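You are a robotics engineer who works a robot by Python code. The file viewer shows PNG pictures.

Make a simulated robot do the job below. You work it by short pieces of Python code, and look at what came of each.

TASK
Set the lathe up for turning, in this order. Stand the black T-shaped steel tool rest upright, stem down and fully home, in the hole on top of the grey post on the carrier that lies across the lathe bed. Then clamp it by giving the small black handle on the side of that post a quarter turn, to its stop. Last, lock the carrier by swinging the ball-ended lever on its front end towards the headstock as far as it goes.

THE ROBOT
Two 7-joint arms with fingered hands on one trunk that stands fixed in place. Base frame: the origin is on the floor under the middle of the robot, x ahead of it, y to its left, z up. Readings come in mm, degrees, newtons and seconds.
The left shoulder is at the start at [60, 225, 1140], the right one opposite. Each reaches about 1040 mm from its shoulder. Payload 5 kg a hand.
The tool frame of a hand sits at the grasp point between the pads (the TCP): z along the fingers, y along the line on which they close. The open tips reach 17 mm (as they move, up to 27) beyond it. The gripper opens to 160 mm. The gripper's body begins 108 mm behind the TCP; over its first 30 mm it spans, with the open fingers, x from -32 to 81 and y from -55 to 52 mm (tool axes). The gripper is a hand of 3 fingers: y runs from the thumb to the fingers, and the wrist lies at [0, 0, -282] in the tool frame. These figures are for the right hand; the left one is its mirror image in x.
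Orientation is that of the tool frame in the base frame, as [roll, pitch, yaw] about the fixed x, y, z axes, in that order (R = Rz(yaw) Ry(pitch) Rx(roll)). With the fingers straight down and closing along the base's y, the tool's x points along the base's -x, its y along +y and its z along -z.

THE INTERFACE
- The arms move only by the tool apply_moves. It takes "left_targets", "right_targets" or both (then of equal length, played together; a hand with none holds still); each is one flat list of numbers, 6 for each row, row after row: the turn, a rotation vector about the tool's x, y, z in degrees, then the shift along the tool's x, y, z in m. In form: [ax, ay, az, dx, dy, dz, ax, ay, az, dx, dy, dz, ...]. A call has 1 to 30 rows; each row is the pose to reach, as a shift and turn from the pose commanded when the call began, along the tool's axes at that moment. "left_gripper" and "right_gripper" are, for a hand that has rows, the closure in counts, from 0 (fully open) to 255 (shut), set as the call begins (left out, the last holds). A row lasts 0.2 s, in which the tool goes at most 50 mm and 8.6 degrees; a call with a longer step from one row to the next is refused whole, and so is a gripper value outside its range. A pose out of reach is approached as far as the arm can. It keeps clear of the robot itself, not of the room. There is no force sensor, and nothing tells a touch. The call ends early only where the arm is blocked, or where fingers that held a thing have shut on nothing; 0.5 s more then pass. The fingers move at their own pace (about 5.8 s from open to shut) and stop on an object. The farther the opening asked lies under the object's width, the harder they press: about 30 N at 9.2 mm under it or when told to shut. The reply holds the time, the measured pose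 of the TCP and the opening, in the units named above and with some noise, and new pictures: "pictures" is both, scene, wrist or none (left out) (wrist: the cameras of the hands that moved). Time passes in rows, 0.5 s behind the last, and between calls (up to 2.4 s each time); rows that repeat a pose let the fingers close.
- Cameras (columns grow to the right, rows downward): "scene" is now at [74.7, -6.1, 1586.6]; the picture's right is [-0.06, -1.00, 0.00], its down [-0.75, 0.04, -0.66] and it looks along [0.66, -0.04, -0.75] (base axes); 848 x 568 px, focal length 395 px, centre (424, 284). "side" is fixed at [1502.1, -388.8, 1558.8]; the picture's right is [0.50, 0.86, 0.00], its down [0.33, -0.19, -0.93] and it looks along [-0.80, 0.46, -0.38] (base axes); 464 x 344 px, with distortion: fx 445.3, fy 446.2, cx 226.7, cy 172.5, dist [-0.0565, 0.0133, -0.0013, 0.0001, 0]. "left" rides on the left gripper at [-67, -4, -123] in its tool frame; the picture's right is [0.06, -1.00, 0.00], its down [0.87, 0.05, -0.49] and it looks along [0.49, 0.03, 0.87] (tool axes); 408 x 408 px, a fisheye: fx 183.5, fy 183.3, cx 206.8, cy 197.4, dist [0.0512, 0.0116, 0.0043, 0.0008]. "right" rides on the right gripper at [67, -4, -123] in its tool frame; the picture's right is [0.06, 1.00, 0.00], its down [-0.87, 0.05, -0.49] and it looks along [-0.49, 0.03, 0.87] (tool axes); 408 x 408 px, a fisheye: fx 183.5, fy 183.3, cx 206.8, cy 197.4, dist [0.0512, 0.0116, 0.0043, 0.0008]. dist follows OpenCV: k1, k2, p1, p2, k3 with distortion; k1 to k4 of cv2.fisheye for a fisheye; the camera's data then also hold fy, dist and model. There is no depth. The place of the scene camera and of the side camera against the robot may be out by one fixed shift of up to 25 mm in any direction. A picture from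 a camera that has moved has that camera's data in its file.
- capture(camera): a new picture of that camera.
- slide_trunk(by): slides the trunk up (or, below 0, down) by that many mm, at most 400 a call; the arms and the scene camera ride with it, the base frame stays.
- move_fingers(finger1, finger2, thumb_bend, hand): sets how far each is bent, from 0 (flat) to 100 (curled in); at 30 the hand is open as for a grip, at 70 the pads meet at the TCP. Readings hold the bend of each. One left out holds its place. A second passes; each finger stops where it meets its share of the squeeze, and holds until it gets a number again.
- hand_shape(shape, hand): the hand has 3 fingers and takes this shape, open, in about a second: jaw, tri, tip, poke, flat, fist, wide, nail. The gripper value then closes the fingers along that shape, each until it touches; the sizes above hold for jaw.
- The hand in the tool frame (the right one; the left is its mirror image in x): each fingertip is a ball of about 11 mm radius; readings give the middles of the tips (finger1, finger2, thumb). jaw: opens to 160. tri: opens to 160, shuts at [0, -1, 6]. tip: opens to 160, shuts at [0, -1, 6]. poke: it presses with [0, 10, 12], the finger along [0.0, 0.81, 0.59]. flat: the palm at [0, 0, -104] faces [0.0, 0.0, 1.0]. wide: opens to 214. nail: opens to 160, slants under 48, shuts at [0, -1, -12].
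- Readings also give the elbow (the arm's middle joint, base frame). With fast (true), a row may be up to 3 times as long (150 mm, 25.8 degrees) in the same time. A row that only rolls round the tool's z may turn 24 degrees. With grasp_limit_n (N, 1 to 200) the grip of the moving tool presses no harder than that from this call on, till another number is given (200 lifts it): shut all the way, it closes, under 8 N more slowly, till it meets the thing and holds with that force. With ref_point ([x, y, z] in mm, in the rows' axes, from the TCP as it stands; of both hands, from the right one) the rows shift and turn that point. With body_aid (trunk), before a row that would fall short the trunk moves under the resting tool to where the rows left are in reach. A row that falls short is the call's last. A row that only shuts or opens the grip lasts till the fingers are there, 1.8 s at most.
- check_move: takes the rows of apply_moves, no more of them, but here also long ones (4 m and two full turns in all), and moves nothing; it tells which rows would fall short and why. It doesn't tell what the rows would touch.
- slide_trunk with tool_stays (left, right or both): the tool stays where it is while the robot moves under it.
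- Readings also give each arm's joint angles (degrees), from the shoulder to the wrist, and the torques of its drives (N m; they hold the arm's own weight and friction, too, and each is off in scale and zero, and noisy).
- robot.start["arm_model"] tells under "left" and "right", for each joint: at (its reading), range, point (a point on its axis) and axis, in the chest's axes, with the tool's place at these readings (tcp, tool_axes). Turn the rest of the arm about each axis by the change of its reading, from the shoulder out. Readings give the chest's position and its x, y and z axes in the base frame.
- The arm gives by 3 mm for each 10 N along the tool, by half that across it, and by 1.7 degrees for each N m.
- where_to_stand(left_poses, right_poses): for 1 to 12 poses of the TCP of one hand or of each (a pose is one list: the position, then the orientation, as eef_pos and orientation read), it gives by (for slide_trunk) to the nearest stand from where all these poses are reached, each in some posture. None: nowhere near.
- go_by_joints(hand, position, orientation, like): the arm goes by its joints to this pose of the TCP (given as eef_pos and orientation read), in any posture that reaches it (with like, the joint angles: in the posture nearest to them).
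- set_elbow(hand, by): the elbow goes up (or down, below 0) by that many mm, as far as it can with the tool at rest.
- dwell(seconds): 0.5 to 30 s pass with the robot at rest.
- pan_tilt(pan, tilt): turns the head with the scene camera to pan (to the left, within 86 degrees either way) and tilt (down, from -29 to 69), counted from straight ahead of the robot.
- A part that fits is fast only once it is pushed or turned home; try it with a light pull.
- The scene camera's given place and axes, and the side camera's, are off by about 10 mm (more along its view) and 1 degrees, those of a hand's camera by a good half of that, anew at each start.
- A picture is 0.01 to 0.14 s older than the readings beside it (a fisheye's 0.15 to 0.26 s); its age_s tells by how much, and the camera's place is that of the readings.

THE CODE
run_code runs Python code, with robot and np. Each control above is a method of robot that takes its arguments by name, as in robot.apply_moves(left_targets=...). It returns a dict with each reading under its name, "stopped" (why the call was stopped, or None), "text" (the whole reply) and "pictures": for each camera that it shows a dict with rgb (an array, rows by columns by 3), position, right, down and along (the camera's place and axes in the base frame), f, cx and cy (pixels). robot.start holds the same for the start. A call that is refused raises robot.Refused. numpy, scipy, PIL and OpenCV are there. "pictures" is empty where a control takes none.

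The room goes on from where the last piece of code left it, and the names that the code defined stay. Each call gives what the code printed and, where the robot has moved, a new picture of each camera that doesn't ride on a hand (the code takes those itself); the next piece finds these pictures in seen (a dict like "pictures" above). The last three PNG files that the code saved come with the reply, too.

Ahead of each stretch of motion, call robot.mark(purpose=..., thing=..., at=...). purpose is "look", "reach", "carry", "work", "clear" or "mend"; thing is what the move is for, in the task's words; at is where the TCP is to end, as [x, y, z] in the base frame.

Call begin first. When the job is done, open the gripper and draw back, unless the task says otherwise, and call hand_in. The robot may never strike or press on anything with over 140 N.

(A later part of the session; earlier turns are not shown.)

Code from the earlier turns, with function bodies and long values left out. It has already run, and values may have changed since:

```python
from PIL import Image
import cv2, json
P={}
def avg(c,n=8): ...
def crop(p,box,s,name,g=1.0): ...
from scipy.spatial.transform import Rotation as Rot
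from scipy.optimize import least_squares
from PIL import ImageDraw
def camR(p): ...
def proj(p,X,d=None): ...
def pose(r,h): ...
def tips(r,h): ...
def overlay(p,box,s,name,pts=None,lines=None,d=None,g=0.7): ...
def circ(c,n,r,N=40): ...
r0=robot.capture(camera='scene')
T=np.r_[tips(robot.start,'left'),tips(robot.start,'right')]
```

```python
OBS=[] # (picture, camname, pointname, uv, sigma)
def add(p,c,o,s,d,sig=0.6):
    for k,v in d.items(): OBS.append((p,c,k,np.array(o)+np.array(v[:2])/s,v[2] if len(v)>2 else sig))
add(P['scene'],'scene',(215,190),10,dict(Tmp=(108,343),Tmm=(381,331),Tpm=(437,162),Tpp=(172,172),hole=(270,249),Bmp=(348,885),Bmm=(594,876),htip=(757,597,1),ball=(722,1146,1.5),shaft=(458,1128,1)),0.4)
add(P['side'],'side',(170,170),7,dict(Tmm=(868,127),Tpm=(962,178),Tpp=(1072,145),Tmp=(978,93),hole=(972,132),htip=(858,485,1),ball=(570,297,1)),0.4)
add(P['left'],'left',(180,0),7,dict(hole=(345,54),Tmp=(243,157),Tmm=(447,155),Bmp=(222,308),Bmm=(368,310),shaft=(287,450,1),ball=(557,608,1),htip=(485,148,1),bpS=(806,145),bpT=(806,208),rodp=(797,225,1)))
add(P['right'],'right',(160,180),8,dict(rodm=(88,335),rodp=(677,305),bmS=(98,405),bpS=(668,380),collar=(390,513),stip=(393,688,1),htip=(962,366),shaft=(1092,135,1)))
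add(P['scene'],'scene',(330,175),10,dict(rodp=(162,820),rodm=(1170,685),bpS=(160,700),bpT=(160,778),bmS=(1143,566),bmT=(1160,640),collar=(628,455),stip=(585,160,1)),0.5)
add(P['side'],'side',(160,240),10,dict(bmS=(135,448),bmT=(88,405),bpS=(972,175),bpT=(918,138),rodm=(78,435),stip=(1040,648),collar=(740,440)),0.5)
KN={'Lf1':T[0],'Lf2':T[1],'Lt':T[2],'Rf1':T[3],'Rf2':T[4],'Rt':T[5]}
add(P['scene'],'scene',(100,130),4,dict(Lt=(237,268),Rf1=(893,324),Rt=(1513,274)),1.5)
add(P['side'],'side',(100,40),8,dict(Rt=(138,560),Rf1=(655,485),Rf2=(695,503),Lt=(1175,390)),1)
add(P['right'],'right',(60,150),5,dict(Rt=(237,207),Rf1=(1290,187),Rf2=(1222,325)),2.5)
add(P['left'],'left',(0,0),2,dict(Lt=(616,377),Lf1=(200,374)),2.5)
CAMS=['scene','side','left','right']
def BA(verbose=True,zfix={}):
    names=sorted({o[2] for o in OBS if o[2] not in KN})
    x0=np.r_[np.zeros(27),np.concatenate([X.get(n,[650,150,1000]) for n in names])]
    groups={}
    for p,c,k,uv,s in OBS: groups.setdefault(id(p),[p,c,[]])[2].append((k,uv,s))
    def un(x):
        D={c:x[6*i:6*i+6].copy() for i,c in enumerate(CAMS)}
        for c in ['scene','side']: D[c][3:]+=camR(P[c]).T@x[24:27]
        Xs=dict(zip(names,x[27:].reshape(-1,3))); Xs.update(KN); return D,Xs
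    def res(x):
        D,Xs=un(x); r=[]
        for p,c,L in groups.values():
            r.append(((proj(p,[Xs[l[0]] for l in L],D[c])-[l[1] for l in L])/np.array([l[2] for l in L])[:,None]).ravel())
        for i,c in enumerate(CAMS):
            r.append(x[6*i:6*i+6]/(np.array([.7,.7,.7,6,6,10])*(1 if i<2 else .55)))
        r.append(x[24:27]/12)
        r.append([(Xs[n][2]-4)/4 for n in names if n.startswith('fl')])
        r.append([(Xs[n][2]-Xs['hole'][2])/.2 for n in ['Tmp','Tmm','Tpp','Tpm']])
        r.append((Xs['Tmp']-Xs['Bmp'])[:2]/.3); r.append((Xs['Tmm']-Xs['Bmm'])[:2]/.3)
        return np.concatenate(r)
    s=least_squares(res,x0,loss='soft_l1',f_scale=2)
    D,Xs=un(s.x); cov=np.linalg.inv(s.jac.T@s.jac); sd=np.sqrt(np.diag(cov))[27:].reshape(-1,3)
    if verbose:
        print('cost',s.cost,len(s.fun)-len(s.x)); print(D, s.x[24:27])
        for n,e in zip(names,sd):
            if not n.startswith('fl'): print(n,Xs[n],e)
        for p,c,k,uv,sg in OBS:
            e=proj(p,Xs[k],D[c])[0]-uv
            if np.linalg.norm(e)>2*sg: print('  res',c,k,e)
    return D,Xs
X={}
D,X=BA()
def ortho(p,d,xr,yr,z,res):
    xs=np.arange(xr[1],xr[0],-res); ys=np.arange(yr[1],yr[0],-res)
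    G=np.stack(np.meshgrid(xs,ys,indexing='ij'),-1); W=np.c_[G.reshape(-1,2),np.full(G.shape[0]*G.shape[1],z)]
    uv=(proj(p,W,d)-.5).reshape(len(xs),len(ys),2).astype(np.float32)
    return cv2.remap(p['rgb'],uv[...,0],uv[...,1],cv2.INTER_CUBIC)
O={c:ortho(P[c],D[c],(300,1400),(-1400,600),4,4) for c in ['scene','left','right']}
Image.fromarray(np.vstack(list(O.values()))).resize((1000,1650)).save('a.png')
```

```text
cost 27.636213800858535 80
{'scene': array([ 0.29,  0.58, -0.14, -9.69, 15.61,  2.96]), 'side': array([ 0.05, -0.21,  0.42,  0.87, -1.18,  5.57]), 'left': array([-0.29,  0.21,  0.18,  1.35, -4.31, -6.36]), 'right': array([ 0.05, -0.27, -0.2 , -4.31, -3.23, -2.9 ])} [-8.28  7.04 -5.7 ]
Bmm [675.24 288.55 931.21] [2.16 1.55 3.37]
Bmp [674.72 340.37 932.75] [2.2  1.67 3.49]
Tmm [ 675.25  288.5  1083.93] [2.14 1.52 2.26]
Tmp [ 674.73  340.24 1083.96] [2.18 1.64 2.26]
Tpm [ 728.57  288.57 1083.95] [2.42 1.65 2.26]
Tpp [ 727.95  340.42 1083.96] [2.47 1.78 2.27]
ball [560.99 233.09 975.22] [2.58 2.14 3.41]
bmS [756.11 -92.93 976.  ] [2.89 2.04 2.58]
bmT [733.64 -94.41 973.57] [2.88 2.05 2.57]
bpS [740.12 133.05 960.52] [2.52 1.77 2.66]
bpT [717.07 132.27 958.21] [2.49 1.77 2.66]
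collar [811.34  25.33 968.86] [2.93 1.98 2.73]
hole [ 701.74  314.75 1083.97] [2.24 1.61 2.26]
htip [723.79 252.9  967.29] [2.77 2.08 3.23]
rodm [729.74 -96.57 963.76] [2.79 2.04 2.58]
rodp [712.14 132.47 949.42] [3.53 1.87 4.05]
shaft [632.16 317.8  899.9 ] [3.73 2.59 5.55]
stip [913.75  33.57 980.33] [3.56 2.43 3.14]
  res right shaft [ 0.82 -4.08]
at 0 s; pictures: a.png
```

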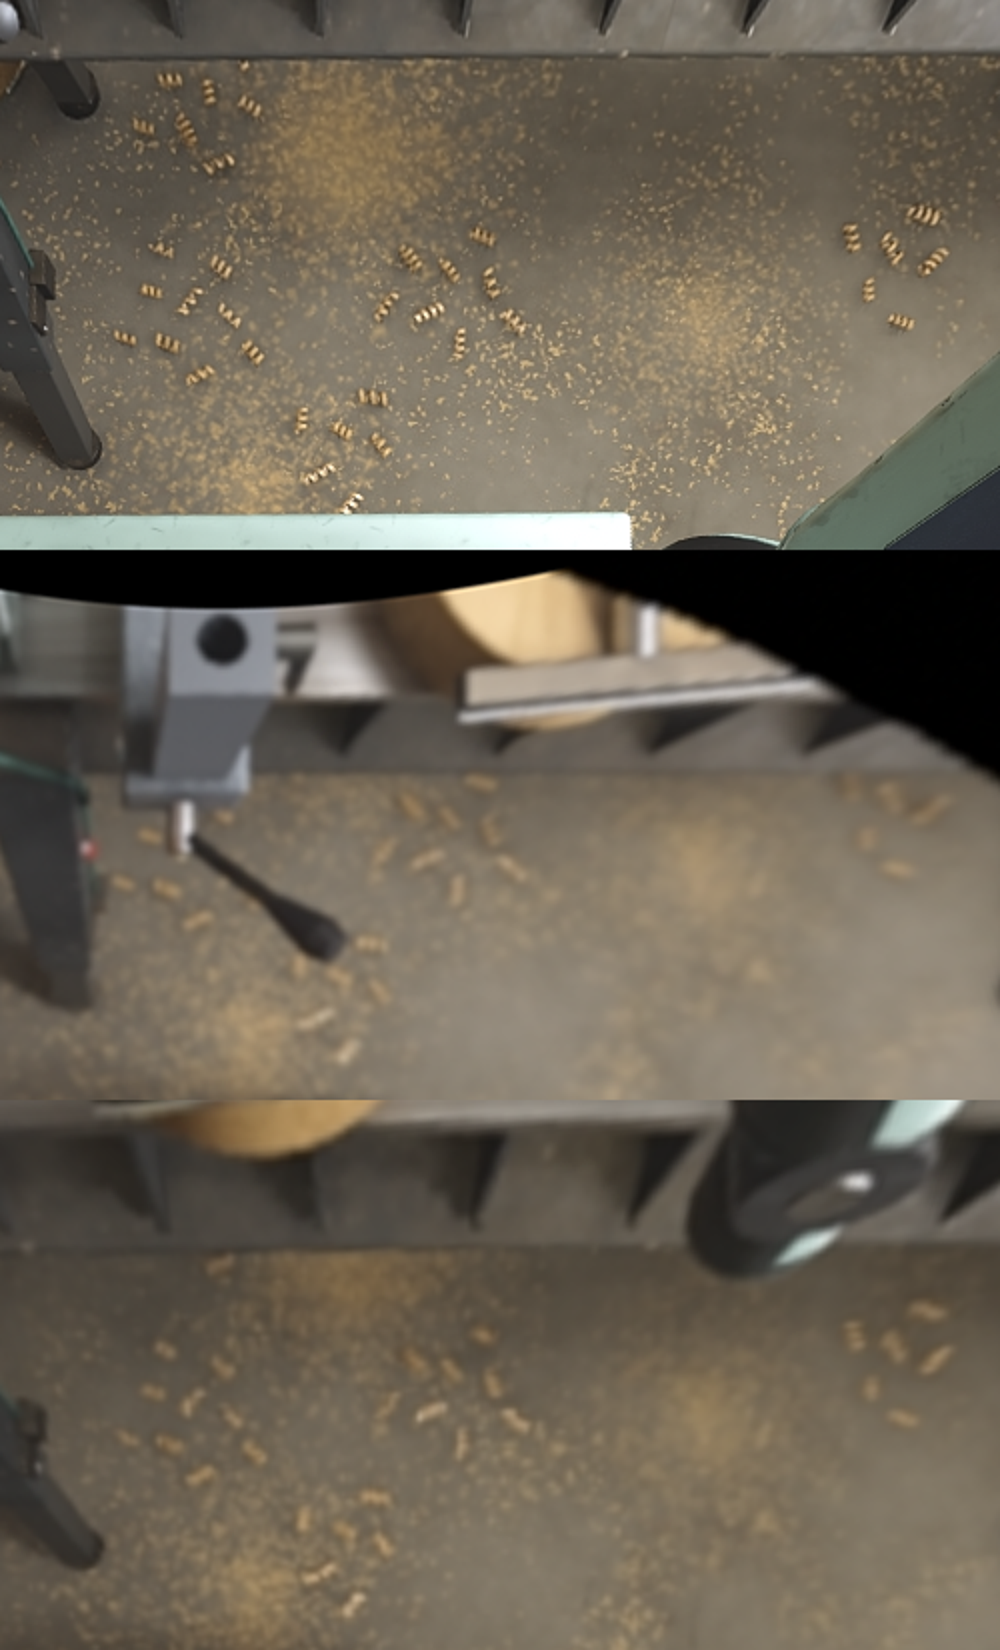

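```python
def feat(a): 
    a=a.astype(np.float32); return a[...,0]-a[...,2]
F={c:cv2.GaussianBlur(feat(O[c]),(0,0),2.0 if c=='scene' else 0.8) for c in O}
cands=[(168,343),(200,374),(125,338),(373,398),(380,445),(320,472),(428,313),(460,345),(513,321),(410,258),(386,306),(490,282),(900,322),(869,290),(932,262),(890,248)]
for i,(u,v) in enumerate(cands):
    u//=2; v//=2; w=9; m=6
    t=F['scene'][v-w:v+w+1,u-w:u+w+1]
    Wd=lambda uu,vv:np.array([1400-4*vv,600-4*uu,4.])
    n='fl%d'%i; X[n]=Wd(u,v)
    OBS.append((P['scene'],'scene',n,proj(P['scene'],Wd(u,v),D['scene'])[0],0.4))
    for c in ['left','right']:
        R_=cv2.matchTemplate(F[c][v-w-m:v+w+m+1,u-w-m:u+w+m+1],t,cv2.TM_CCOEFF_NORMED)
        j,k=np.unravel_index(R_.argmax(),R_.shape)
        if R_.max()>.8 and 0<j<2*m and 0<k<2*m:
            sp=lambda a,b,c_:(a-c_)/(2*(a-2*b+c_))
            dv=j-m+sp(*R_[j-1:j+2,k]); du=k-m+sp(*R_[j,k-1:k+2])
            OBS.append((P[c],c,n,proj(P[c],Wd(u+du,v+dv),D[c])[0],0.3))
OBS[:]=[o for o in OBS if not(o[1]=='right' and o[2]=='shaft')]
D,X=BA()
```

```text
cost 32.21983927583409 142
{'scene': array([  0.36,   0.59,  -0.2 , -10.04,  15.97,   4.02]), 'side': array([ 0.08, -0.26,  0.4 ,  1.53, -1.14,  8.01]), 'left': array([-0.63,  0.5 ,  0.05,  1.1 , -5.13, -8.09]), 'right': array([-0.13, -0.22,  0.02, -4.1 , -3.95, -2.88])} [-8.59  7.74 -6.22]
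Bmm [674.69 288.08 932.19] [1.92 1.48 2.44]
Bmp [674.1  339.83 933.69] [1.97 1.57 2.53]
Tmm [ 674.71  288.05 1084.54] [1.9  1.45 1.6 ]
Tmp [ 674.11  339.72 1084.57] [1.95 1.55 1.6 ]
Tpm [ 727.94  288.22 1084.57] [2.14 1.58 1.61]
Tpp [ 727.26  339.95 1084.58] [2.16 1.68 1.61]
ball [560.55 232.33 976.38] [2.52 2.08 2.94]
bmS [756.05 -92.52 977.01] [2.76 1.74 2.06]
bmT [733.62 -94.   974.57] [2.78 1.75 2.05]
bpS [739.85 132.95 961.67] [2.29 1.66 1.94]
bpT [716.69 132.11 959.26] [2.28 1.67 1.94]
collar [811.17  25.46 970.01] [2.73 1.8  2.09]
hole [ 701.16  314.39 1084.58] [1.98 1.53 1.6 ]
htip [723.56 252.56 968.79] [2.56 2.02 2.58]
rodm [729.71 -96.14 964.78] [2.69 1.73 2.06]
rodp [711.92 132.39 950.7 ] [3.25 1.78 3.35]
shaft [627.98 316.57 903.44] [3.56 2.44 4.88]
stip [913.46  33.59 981.61] [3.26 2.3  2.54]
  res scene Lt [-0.9  -2.87]
  res right fl9 [0.23 0.64]
at 0 s; pictures: none, as the robot has not moved
```

```python
def unit(v): v=np.array(v,float); return v/np.linalg.norm(v)
def ray(p,uv,d):
    R=camR(p); C=np.array(p['position'])+R@d[3:]; R2=R@Rot.from_rotvec(np.radians(d[:3])).as_matrix()
    def dirv(a):
        th=np.hypot(*a); return R2@np.array([np.sin(th)*a[0]/th,np.sin(th)*a[1]/th,np.cos(th)])
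    s=least_squares(lambda a:proj(p,C+1000*dirv(a),d)[0]-uv,np.array([(uv[0]-p['cx'])/p['f'],(uv[1]-p['cy'])/p['f']])*.8+1e-4)
    return C,dirv(s.x)
def onplane(p,uv,d,p0,n):
    C,v=ray(p,np.array(uv,float),d); return C+v*np.dot(np.array(p0)-C,n)/np.dot(v,n)
def tri(L):
    s=least_squares(lambda x:np.concatenate([proj(p,x,d)[0]-uv for p,uv,d in L]),[700,200,1000]); return s.x,s.fun
px=lambda o,s,u:np.array(o)+np.array(u)/s
print('hub end',tri([(P['scene'],px((215,190),10,(556,292)),D['scene']),(P['side'],px((170,170),7,(878,214)),D['side']),(P['left'],px((180,0),7,(525,58)),D['left'])]))
print('lever root',tri([(P['scene'],px((215,190),10,(478,1078)),D['scene']),(P['side'],px((170,170),7,(830,473)),D['side']),(P['left'],px((180,0),7,(310,427)),D['left'])]))
print('lever neck',tri([(P['scene'],px((215,190),10,(600,1115)),D['scene']),(P['side'],px((170,170),7,(660,360)),D['side']),(P['left'],px((180,0),7,(460,535)),D['left'])]))
# blank top
ptsS=[(80,430),(600,88),(1120,390),(300,165),(900,140),(160,600),(1050,555)]
ptsD=[(120,980),(560,692),(997,990),(300,760),(850,785),(250,1160),(850,1180)]
rS=[ray(P['scene'],px((330,175),10,u),D['scene']) for u in ptsS]+[ray(P['side'],px((170,170),7,u),D['side']) for u in ptsD]
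s=least_squares(lambda x:[np.linalg.norm((C+v*(x[2]-C[2])/v[2])[:2]-x[:2])-x[3] for C,v in rS],[850,30,950,120]); print('blank',s.x,s.fun); blank=s.x
a=unit(X['stip']-X['collar']); b=X['bpS']-X['bmS']; b=unit(b-a*(a@b)); n=np.cross(a,b)
Rr=np.c_[a,b,n]; c0=X['collar'].copy(); print(Rr)
for k in ['stip','bpS','bpT','bmS','bmT','rodm','rodp']: print(k,(X[k]-c0)@Rr)
def restlines(c,R,rs=11.,rc=18.):
    L=[circ([103,0,0],[1,0,0],rs),circ([5,0,0],[1,0,0],rc),circ([-5,0,0],[1,0,0],rc),circ([-63,0,0],[1,0,0],rs),np.array([[-90,-114,0],[-90,114,0]])]
    for y in (-114,114): L.append(np.array([[-63,y,8],[-86,y,8],[-86,y,-8],[-63,y,-8],[-63,y,8]]))
    for x in (-63,-86):
        for z in (-8,8): L.append(np.array([[x,-114,z],[x,114,z]]))
    return [c+l@R.T for l in L]
L=restlines(c0,Rr)+[circ(X['hole'],[0,0,1],12.5),circ(blank[:3],[0,0,1],blank[3])]
overlay(P['scene'],(220,175,460,280),7,'a.png',None,L,D['scene'])
overlay(P['side'],(160,175,330,330),8,'b.png',None,L,D['side'])
overlay(P['left'],(200,0,380,50),9,'c.png',None,L,D['left'])
```

```text
hub end (array([ 708.93,  264.94, 1067.83]), array([ 0.52, -0.71, -0.44,  0.02, -0.81,  0.39]))
lever root (array([635.2 , 310.12, 911.31]), array([ 0.61,  0.03,  0.01, -0.38, -0.65,  0.  ]))
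lever neck (array([586.68, 262.83, 954.59]), array([ 1.08,  0.07,  1.12, -0.68, -0.41,  0.51]))
blank [864.96  31.61 948.85 128.22] [ 2.5   1.84  1.31 -1.06  1.24  2.42 -0.41  2.89  2.48  1.34 -5.44 -3.9  -1.55 -3.68]
[[ 0.99 -0.07 -0.12]
 [ 0.08  1.    0.06]
 [ 0.11 -0.07  0.99]]
stip [103.27   0.    -0.  ]
bpS [-63.12 112.62   6.44]
bpT [-86.4  113.6    6.71]
bmS [ -63.1  -113.95    6.44]
bmT [ -85.71 -113.66    6.56]
rodm [ -90.85 -114.85   -2.82]
rodp [-92.06 114.8   -1.2 ]
at 0 s; pictures: a.png, b.png, c.png
```

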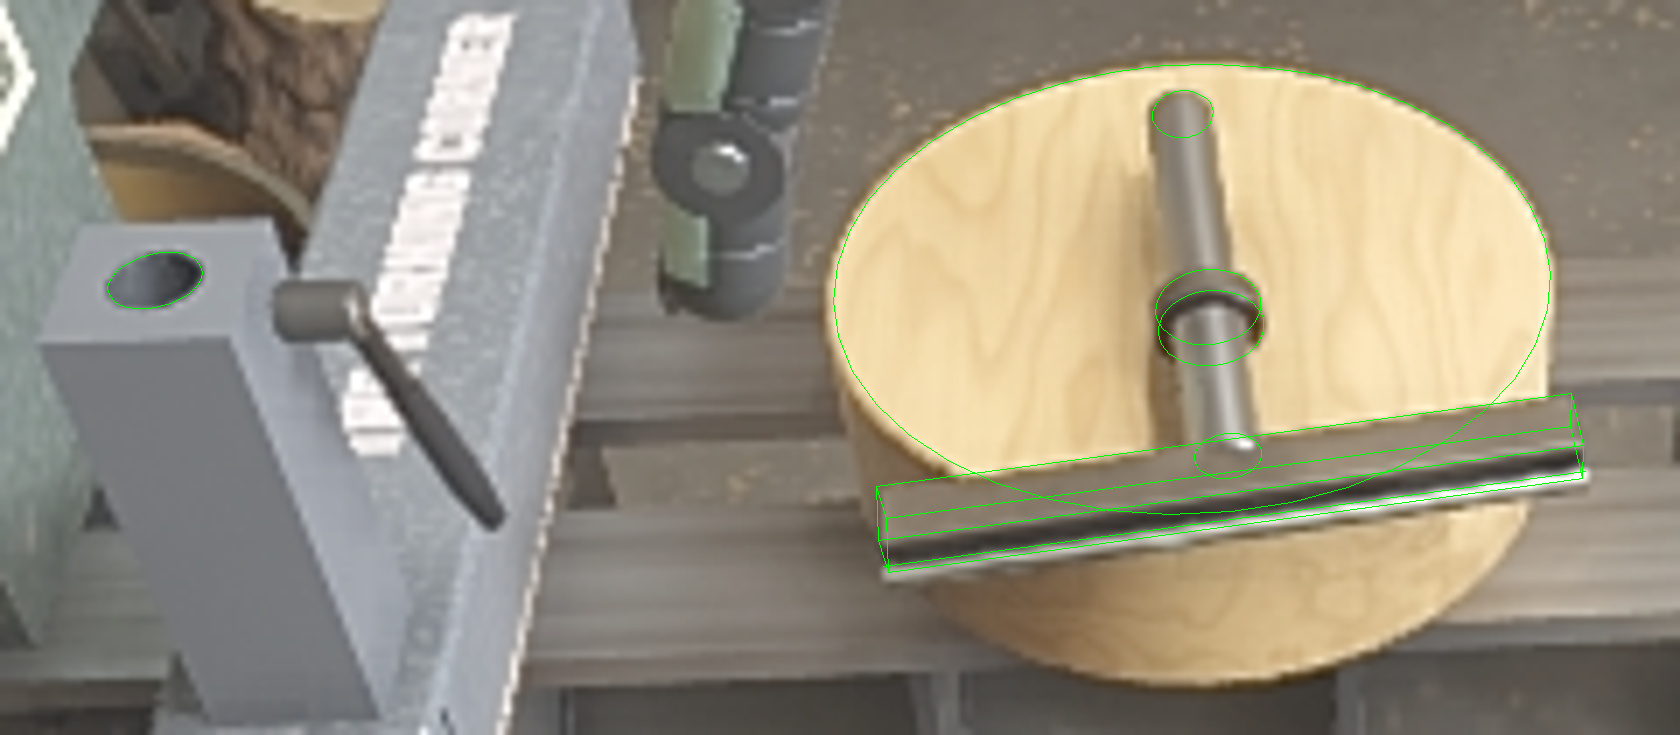

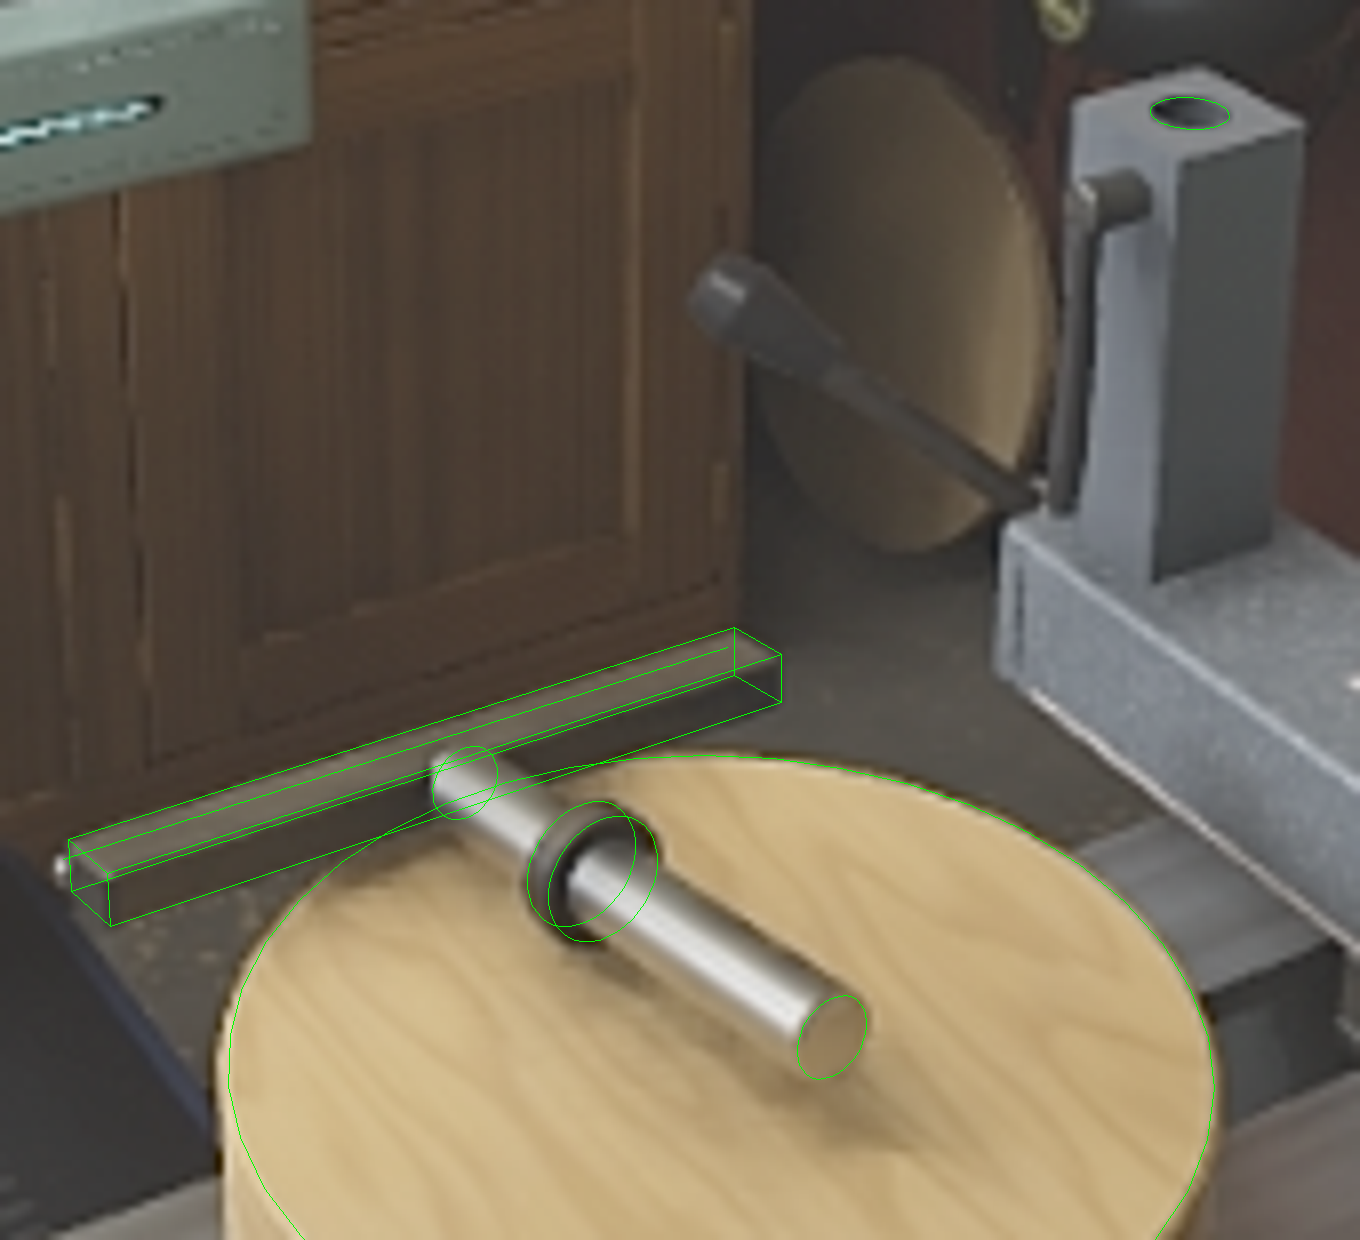

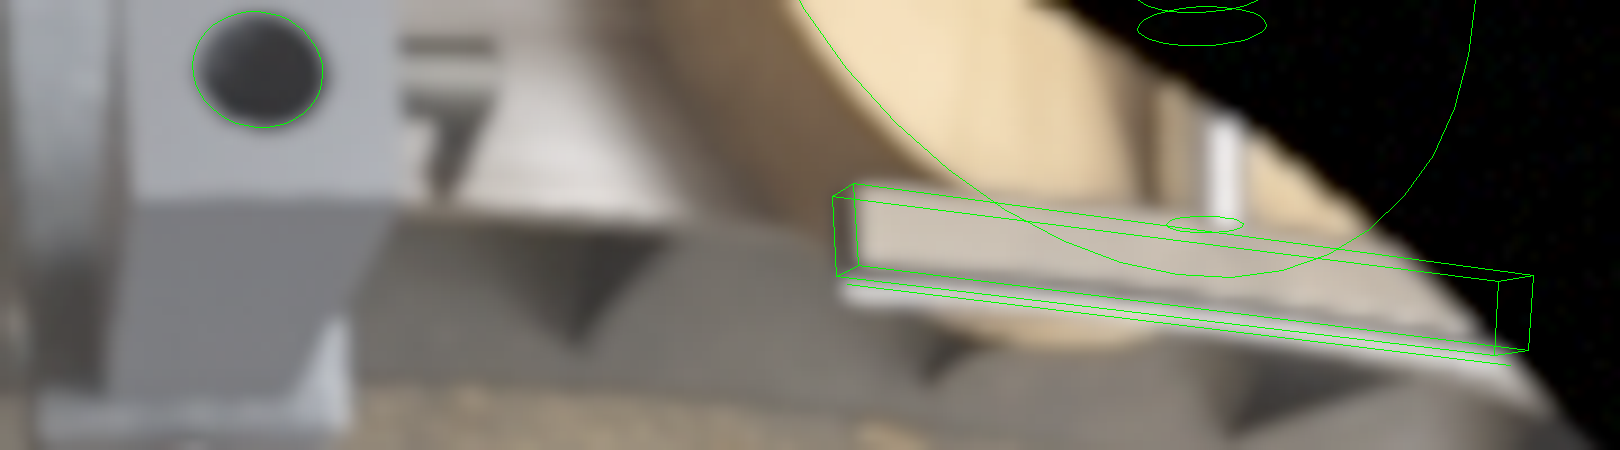

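```python
AM=robot.start['arm_model']
def fk(h,q,chest=np.array([0,0,1140.])):
    m=AM[h]; R=np.eye(3); t=np.zeros(3); pts=[]
    for i in range(7):
        p=np.array(m['point'][i]); Ri=Rot.from_rotvec(unit(m['axis'][i])*np.radians(q[i]-m['at'][i])).as_matrix()
        pts.append(R@p+t+chest); t=t+R@(p-Ri@p); R=R@Ri
    return R@np.array(m['tcp'])+t+chest, R@np.array(m['tool_axes']).T, np.array(pts)
def eul(R): return Rot.from_matrix(R).as_euler('xyz',degrees=True)
def rv(v): return Rot.from_rotvec(np.radians(np.array(v,float))).as_matrix()
def rows(cur,poses):
    t0,R0=cur; out=[]
    for t,R in poses: out+=list(np.degrees(Rot.from_matrix(R0.T@R).as_rotvec()))+list(R0.T@(np.array(t)-t0)/1000)
    return [float(x) for x in out]
CMD={h:pose(robot.start,h) for h in ['left','right']}
xg=-a; yg=unit(np.cross([0,0,1],a)); Rg=np.c_[xg,yg,np.cross(xg,yg)]
neck=c0-34*a; tg=neck-Rg[:,2]*9.5
print(neck,tg,eul(Rg))
Rf=np.array([[0,0,1],[0,-1,0],[1,0,0.]])
hole=X['hole'].copy()
PL=lambda t,R:[float(x) for x in list(t)+list(eul(R))]
import warnings; warnings.simplefilter('ignore')
for h in ['right','left']:
    print(robot.where_to_stand(**{h+'_poses':[PL(tg,Rg),PL(tg-Rg[:,2]*60,Rg),PL(hole+[-10,0,155],Rf),PL(hole+[-10,0,39],Rf)]})['text'])
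print(robot.check_move(right_targets=rows(CMD['right'],[(tg-Rg[:,2]*60,Rg),(tg,Rg)]))['text'])
# headstock points
print('spindle',tri([(P['scene'],(224,122),D['scene']),(P['side'],(372,162),D['side'])]))
print('label',tri([(P['scene'],(215,196),D['scene']),(P['side'],(394,233),D['side'])]))
print('green',tri([(P['scene'],(180,238),D['scene']),(P['left'],(144.5,16),D['left'])]))
print('yellow',tri([(P['scene'],(62,299),D['scene']),(P['left'],(91,99),D['left'])]))
```

```text
[777.49  22.79 966.19] [776.43  22.7  975.63] [-180.      6.45 -175.46]
by: None
by: None
every row is in reach
right fingertips at the last pose, as now bent (base frame): [[756.0, 112.0, 967.0], [786.0, 115.0, 971.0], [785.0, -68.0, 971.0]]
spindle (array([ 858.62,  352.37, 1198.34]), array([-1.11, -1.33, -1.25,  1.89]))
label (array([ 878.77,  444.79, 1005.66]), array([ 0.36,  0.34,  0.37, -0.44]))
green (array([742.74, 485.12, 996.08]), array([-0.08,  0.06,  0.07, -0.08]))
yellow (array([ 575.6 ,  640.19, 1000.99]), array([-0.51,  0.06,  0.72, -0.58]))
at 0 s; pictures: scene, side
```

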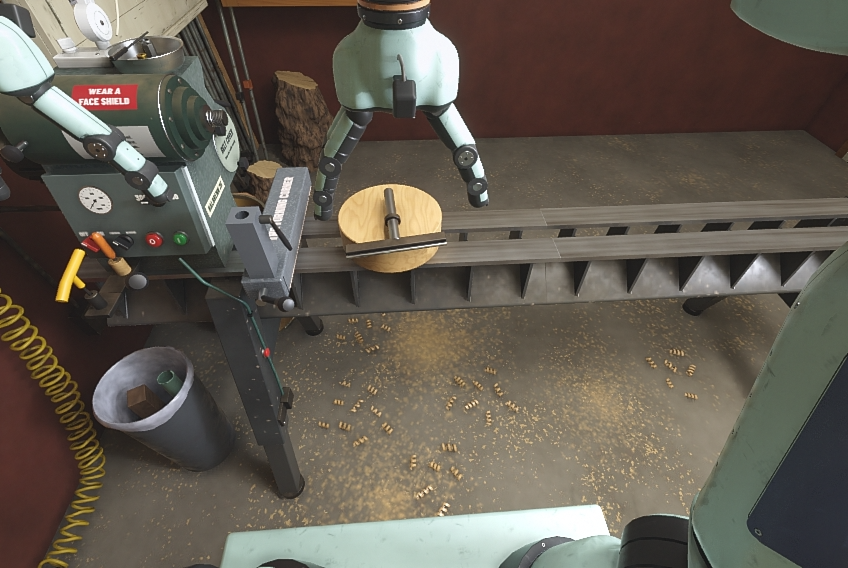

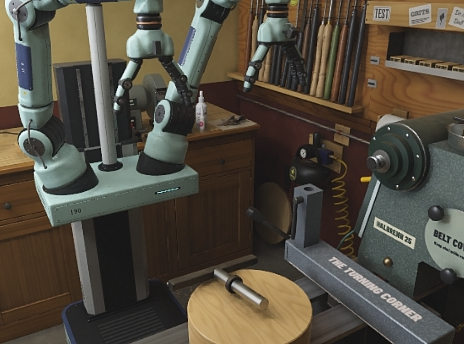

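```python
for h in ['right','left']:
    for nm,ps in dict(g=PL(tg,Rg),pre=PL(tg-Rg[:,2]*60,Rg),above=PL(hole+[-10,0,155],Rf),home=PL(hole+[-10,0,39],Rf)).items():
        print(h,nm,robot.where_to_stand(**{h+'_poses':[ps]})['text'])
def ik(h,t,R,q0,chest=np.array([0,0,1140.]),w=0.02):
    lim=np.array(AM[h]['range'])
    def f(q):
        tt,RR,_=fk(h,q,chest); return np.r_[tt-t,5*np.degrees(Rot.from_matrix(R.T@RR).as_rotvec()),w*(q-q0)]
    s=least_squares(f,np.clip(q0,lim[:,0]+.1,lim[:,1]-.1),bounds=(lim[:,0],lim[:,1]),max_nfev=60)
    return s.x,np.linalg.norm(s.fun[:6])
rng=np.random.default_rng(0)
q0=np.array(AM['right']['at'])
print(ik('right',tg,Rg,q0))
for t in [hole+[-10,0,155],hole+[-10,0,39]]:
    for i in range(8):
        q,e=ik('right',t,Rf,q0+rng.normal(size=7)*[20,20,30,10,100,100,100]); print(q,round(e,1),fk('right',q)[2][3])
```

```text
right g by: None
right pre by: None
right above by: 0.0
right home by: 0.0
left g by: None
left pre by: None
left above by: 0.0
left home by: 0.0
(array([-24.01,  69.64,  -7.85,  39.8 , -38.74,  85.73, -94.96]), np.float64(0.015805722140984333))
[ -41.22   67.41   28.78   73.86 -164.     99.14  172.  ] 0.8 [ 336.37  -16.18 1347.08]
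[ -89.9    87.25  -71.39   74.02  -58.04   28.09 -161.68] 0.0 [  97.43  150.06 1284.36]
[-89.83  87.02 -71.03  74.03 135.56 -28.33  33.08] 0.1 [  97.88  149.53 1285.62]
[ -74.27   68.03  -31.08   74.01 -111.94   59.53 -157.72] 0.0 [ 183.56   77.06 1377.48]
[ -89.64  112.64 -109.78   74.02   45.65   28.84  125.11] 0.1 [  98.83  176.69 1135.13]
[-72.06  66.89 -26.81  74.03  98.01 -62.68  54.77] 0.0 [ 194.61   69.19 1381.32]
[-23.77  89.07  74.2   74.03 146.64 119.34 134.42] 0.0 [ 412.57  -39.26 1203.51]
[-72.2   66.96 -27.09  74.03  98.14 -62.48  54.74] 0.0 [ 193.9    69.69 1381.1 ]
[-77.17  80.23 -38.02  76.19 100.25 -56.47  67.62] 0.1 [ 172.3   124.34 1308.09]
[ -30.1    78.66   29.44   85.41  164.    110.21 -172.  ] 73.4 [ 396.86  -36.48 1257.61]
[ -30.09   78.66   29.44   85.4   164.    110.2  -172.  ] 73.4 [ 396.87  -36.49 1257.6 ]
[ -48.74   73.29   10.46   76.17 -156.02   93.87 -168.53] 0.0 [ 315.6    31.8  1317.76]
[ -45.84   73.93   15.3    76.18 -160.78   97.15 -172.  ] 0.0 [ 328.73   23.07 1310.63]
[ -30.1    78.66   29.44   85.41  164.    110.21 -172.  ] 73.4 [ 396.86  -36.48 1257.61]
[-60.26  73.1   -8.49  76.19  87.55 -80.31  69.31] 0.0 [ 261.08   67.55 1332.  ]
[-70.83  76.31 -26.39  76.18  94.71 -66.3   69.02] 0.1 [ 207.09  102.32 1324.73]
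at 0 s; pictures: scene, side
```

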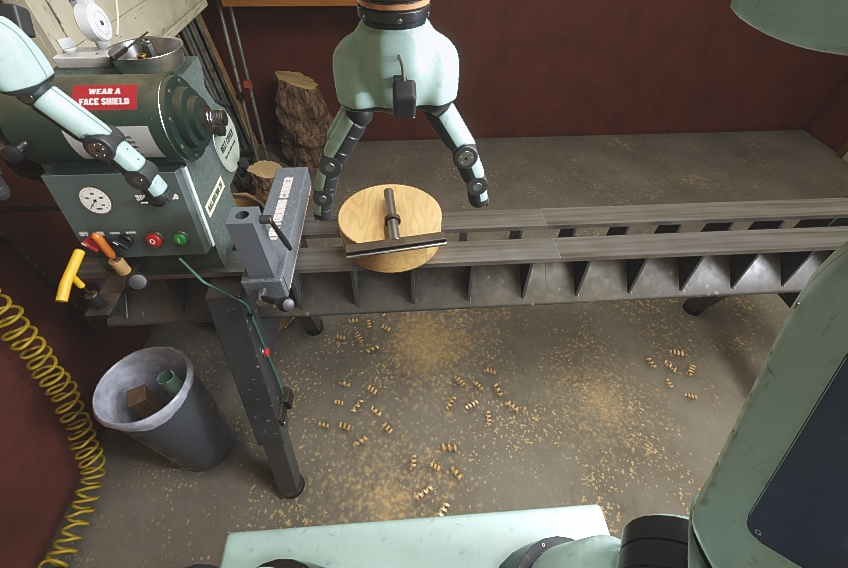

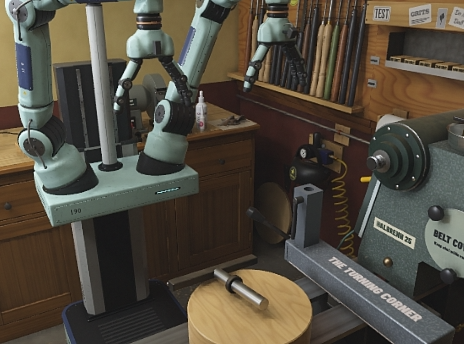

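```python
from scipy.spatial.transform import Slerp
def slerp(R0,R1,s): return R0@Rot.from_rotvec(s*Rot.from_matrix(R0.T@R1).as_rotvec()).as_matrix()
Rdown=np.diag([-1.,1,-1])
ax=unit([1,0,-1])
for sg in (1,-1):
    Rm=rv(ax*90*sg)@Rdown; print(sg,Rm[:,2])
    path=[(tg-Rg[:,2]*60,Rg),(tg,Rg),(tg+[-20,0,80],Rg)]
    A=tg+[-20,0,80]; M=np.array([690,130,1200.]); B=hole+[-10,0,160]
    for s in (.33,.66,1): path.append((A+(M-A)*s,slerp(Rg,Rm,s)))
    for s in (.33,.66,1): path.append((M+(B-M)*s,slerp(Rm,Rf,s)))
    path.append((hole+[-10,0,39],Rf))
    q=q0
    for t,R in path:
        q,e=ik('right',t,R,q); print(q,round(e,1),fk('right',q)[2][3])
    lp=[(CMD['left'][0]+[-40,170,0],CMD['left'][1])]*len(path)
    print(robot.check_move(right_targets=rows(CMD['right'],path),left_targets=rows(CMD['left'],lp))['text'])
```

```text
1 [ 0.5   0.71 -0.5 ]
[-25.8   67.    -9.11  36.24 -40.57  93.99 -99.14] 0.0 [ 409.01 -114.56 1309.83]
[-24.05  69.65  -7.98  39.79 -38.61  85.73 -95.01] 0.0 [ 418.3  -115.82 1290.16]
[-27.06  63.4   -9.05  40.68 -40.6   93.32 -97.9 ] 0.0 [ 397.87 -119.17 1333.64]
[-23.54  51.17  -4.26  57.25 -20.4   75.87 -73.86] 0.0 [ 370.25 -176.98 1393.56]
[-21.05  39.11  -0.74  78.55   4.66  48.67 -53.86] 0.0 [ 324.76 -228.2  1444.56]
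[-11.79  31.06  16.31  98.87  34.14  13.12 -40.58] 0.0 [ 291.89 -280.39 1465.61]
[ -5.85  39.9   37.22 108.38  34.01 -35.41   1.07] 0.0 [ 337.49 -274.9  1428.73]
[-20.06  52.84  37.63 101.93  53.03 -76.61  29.53] 0.0 [ 369.99 -169.67 1392.4 ]
[ -36.62   69.92   38.15   73.81   72.61 -104.33   50.67] 0.0 [ 356.86  -27.03 1328.54]
[ -35.23   78.66   33.85   76.19   69.57 -108.77   62.92] 0.0 [ 374.35   -7.74 1269.78]
every row is in reach
left fingertips at the last pose, as now bent (base frame): [[432.0, 631.0, 1305.0], [402.0, 631.0, 1305.0], [417.0, 448.0, 1306.0]]
right fingertips at the last pose, as now bent (base frame): [[698.0, 225.0, 1139.0], [698.0, 225.0, 1109.0], [696.0, 407.0, 1124.0]]
-1 [ 0.5  -0.71 -0.5 ]
[-25.8   67.    -9.11  36.24 -40.57  93.99 -99.14] 0.0 [ 409.01 -114.56 1309.83]
[-24.05  69.65  -7.98  39.79 -38.61  85.73 -95.01] 0.0 [ 418.3  -115.82 1290.16]
[-27.06  63.4   -9.05  40.68 -40.6   93.32 -97.9 ] 0.0 [ 397.87 -119.17 1333.64]
[ -36.31   78.46  -21.1    11.92  -62.72  126.25 -133.08] 7.2 [ 391.22  -28.01 1259.74]
[ -45.68   81.65  -26.98   11.82  -78.55  131.53 -154.79] 16.3 [ 353.75   25.65 1257.22]
[ -54.15   83.82  -31.01   15.62  -89.46  128.08 -172.  ] 5.4 [ 312.14   67.34 1257.59]
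[ -63.     78.52  -25.67   39.08  -95.26  105.1  -165.43] 0.0 [ 256.79   87.54 1302.71]
[ -68.16   72.17  -22.96   59.59 -105.82   85.56 -161.71] 0.0 [ 220.34   82.21 1346.9 ]
[ -69.47   65.47  -21.92   73.78 -119.87   66.06 -161.51] 0.0 [ 206.89   58.98 1386.33]
[ -68.47   75.29  -22.28   76.17 -125.38   69.64 -149.12] 0.0 [ 219.55   94.37 1328.25]
right hand would fall short: row 4, 5, 6, 7, 8, 9 (row 4: the arm is stretched; short by 24.0 mm and 11.0 degrees; another posture of the arm reaches the last pose; with body_aid the robot looks for a place from which the rows are in reach)
left fingertips at the last pose, as now bent (base frame): [[432.0, 631.0, 1305.0], [402.0, 631.0, 1305.0], [417.0, 448.0, 1306.0]]
right fingertips at the last pose, as now bent (base frame): [[698.0, 225.0, 1139.0], [698.0, 225.0, 1109.0], [696.0, 407.0, 1124.0]]
at 0 s; pictures: scene, side
```

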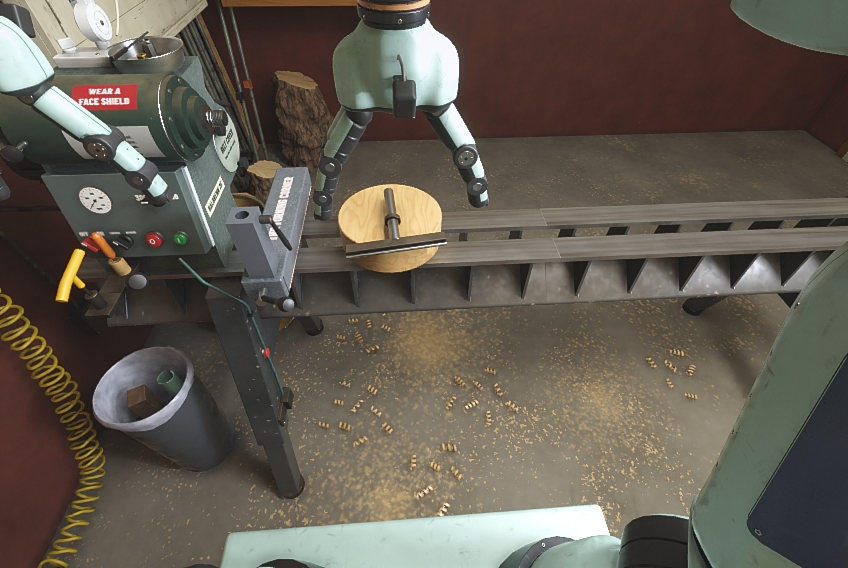

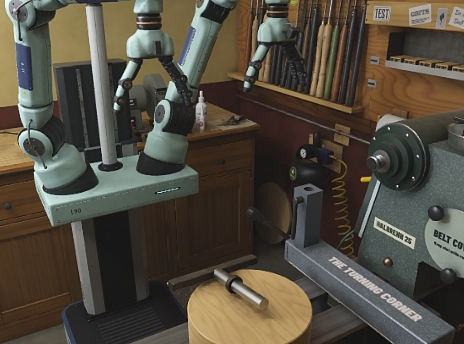

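```python
from scipy.interpolate import PchipInterpolator, CubicSpline
print('wall foot',onplane(P['left'],(110,150),D['left'],[0,0,0],[0,0,1]))
CMD={'left':(np.array([457.2,369.7,1311.5]),Rdown.copy()),'right':(np.array([449.7,3.2,1295.7]),Rdown.copy())}
def ang(R0,R1): return np.degrees(Rot.from_matrix(R0.T@R1).magnitude())
def plan(cur,way,v=35,w=7,n=None,ease=True):
    W=[cur]+list(way)
    d=np.r_[0,np.cumsum([max(np.linalg.norm(np.array(W[i+1][0])-W[i][0])/v,ang(W[i][1],W[i+1][1])/w,1e-3) for i in range(len(W)-1)])]
    f=PchipInterpolator(d,np.array([x[0] for x in W],float))
    def at(s):
        i=min(np.searchsorted(d,s,side='right')-1,len(W)-2); return f(s),slerp(W[i][1],W[i+1][1],(s-d[i])/(d[i+1]-d[i]))
    ss=np.linspace(0,d[-1],300); pp=[at(s) for s in ss]
    e=np.r_[0,np.cumsum([max(np.linalg.norm(pp[i+1][0]-pp[i][0])/v,ang(pp[i][1],pp[i+1][1])/w,1e-9) for i in range(299)])]
    if n is None: n=int(np.ceil(e[-1]+(1.8 if ease else 0)))
    sp=np.ones(n)
    if ease and n>=4: sp[[0,-1]]=.4; sp[[1,-2]]=.75
    u=np.cumsum(sp)/sp.sum()*e[-1]
    return [at(min(s,d[-1])) for s in np.interp(u,e,ss)]
LOG=[]
def show(r,h):
    t,R=pose(r,h)
    print(h,'t',r['t'],'stopped',r['stopped'],'pos',t,'err',t-CMD[h][0],'rot err',np.degrees(Rot.from_matrix(R@CMD[h][1].T).as_rotvec()),'open',r[h+'_opening'])
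    print('   tips',r[h+'_fingertips'],'q',r[h+'_joint angles'],'tau',r[h+'_joint torques'],'chest',r['chest position'][2])
def go(right=None,left=None,**kw):
    if right is not None: kw['right_targets']=rows(CMD['right'],right)
    if left is not None: kw['left_targets']=rows(CMD['left'],left)
    r=robot.apply_moves(**kw); LOG.append(r)
    for h,p in (('right',right),('left',left)):
        if p is not None: CMD[h]=(np.array(p[-1][0],float),p[-1][1]); show(r,h)
    if r['stopped']: print(r['text'])
    return r
pre=tg-Rg[:,2]*45
pr=plan(CMD['right'],[(np.array([700,18,1120.]),slerp(Rdown,Rg,.8)),(pre,Rg)],v=28)
Lpark=(np.array([470,540,1300.]),rv([0,-20,0])@Rdown)
pl=plan(CMD['left'],[Lpark],n=len(pr))
print(len(pr),Lpark[1][:,2])
ck=robot.check_move(right_targets=rows(CMD['right'],pr),left_targets=rows(CMD['left'],pl))['text']; print(ck)
if ck.startswith('every'):
    robot.mark(purpose='reach',thing='black T-shaped steel tool rest',at=[float(x) for x in tg])
    r=go(right=pr,left=pl,right_gripper=185)
    P1={c:avg(c,6) for c in CAMS}
    L=restlines(c0,Rr)
    overlay(P1['right'],(0,100,408,408),4,'a.png',tips(r,'right'),L,D['right'])
    overlay(P1['side'],(160,200,300,330),8,'b.png',tips(r,'right'),L,D['side'])
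    overlay(P1['scene'],(330,150,460,280),8,'c.png',tips(r,'right'),L,D['scene'])
```

```text
wall foot [ 219.15 1199.68    0.  ]
18 [ 0.34  0.   -0.94]
every row is in reach
left fingertips at the last pose, as now bent (base frame): [[486.0, 631.0, 1299.0], [458.0, 631.0, 1289.0], [472.0, 448.0, 1295.0]]
right fingertips at the last pose, as now bent (base frame): [[750.0, 111.0, 1011.0], [780.0, 114.0, 1015.0], [779.0, -69.0, 1015.0]]
right t 4.2 stopped None pos [ 772.7   22.5 1018.4] err [ 1.31  0.2  -1.94] rot err [ 0.19  0.07 -0.12] open 43.7
   tips [[15.6, 31.8, 6.2], [-14.7, 31.8, 5.8], [-0.3, -33.9, 5.2]] q [-25.8, 68.0, -10.7, 37.0, -37.9, 91.5, -98.6] tau [-6.83, -37.37, 2.56, -6.97, -0.09, -0.27, -0.12] chest 1140.1
left t 4.2 stopped None pos [ 469.4  540.3 1299.6] err [-0.6  0.3 -0.4] rot err [-0.09 -0.2   0.17] open 160.0
   tips [[-15.6, 91.6, 6.0], [15.4, 91.4, 6.4], [0.0, -92.3, 4.9]] q [17.0, -4.4, -8.1, 83.6, -35.0, 88.2, 35.9] tau [-3.2, -13.86, 3.4, -6.61, 0.05, -0.6, 0.06] chest 1140.1
at 4 s; pictures: scene, side, a.png, b.png, c.png
```

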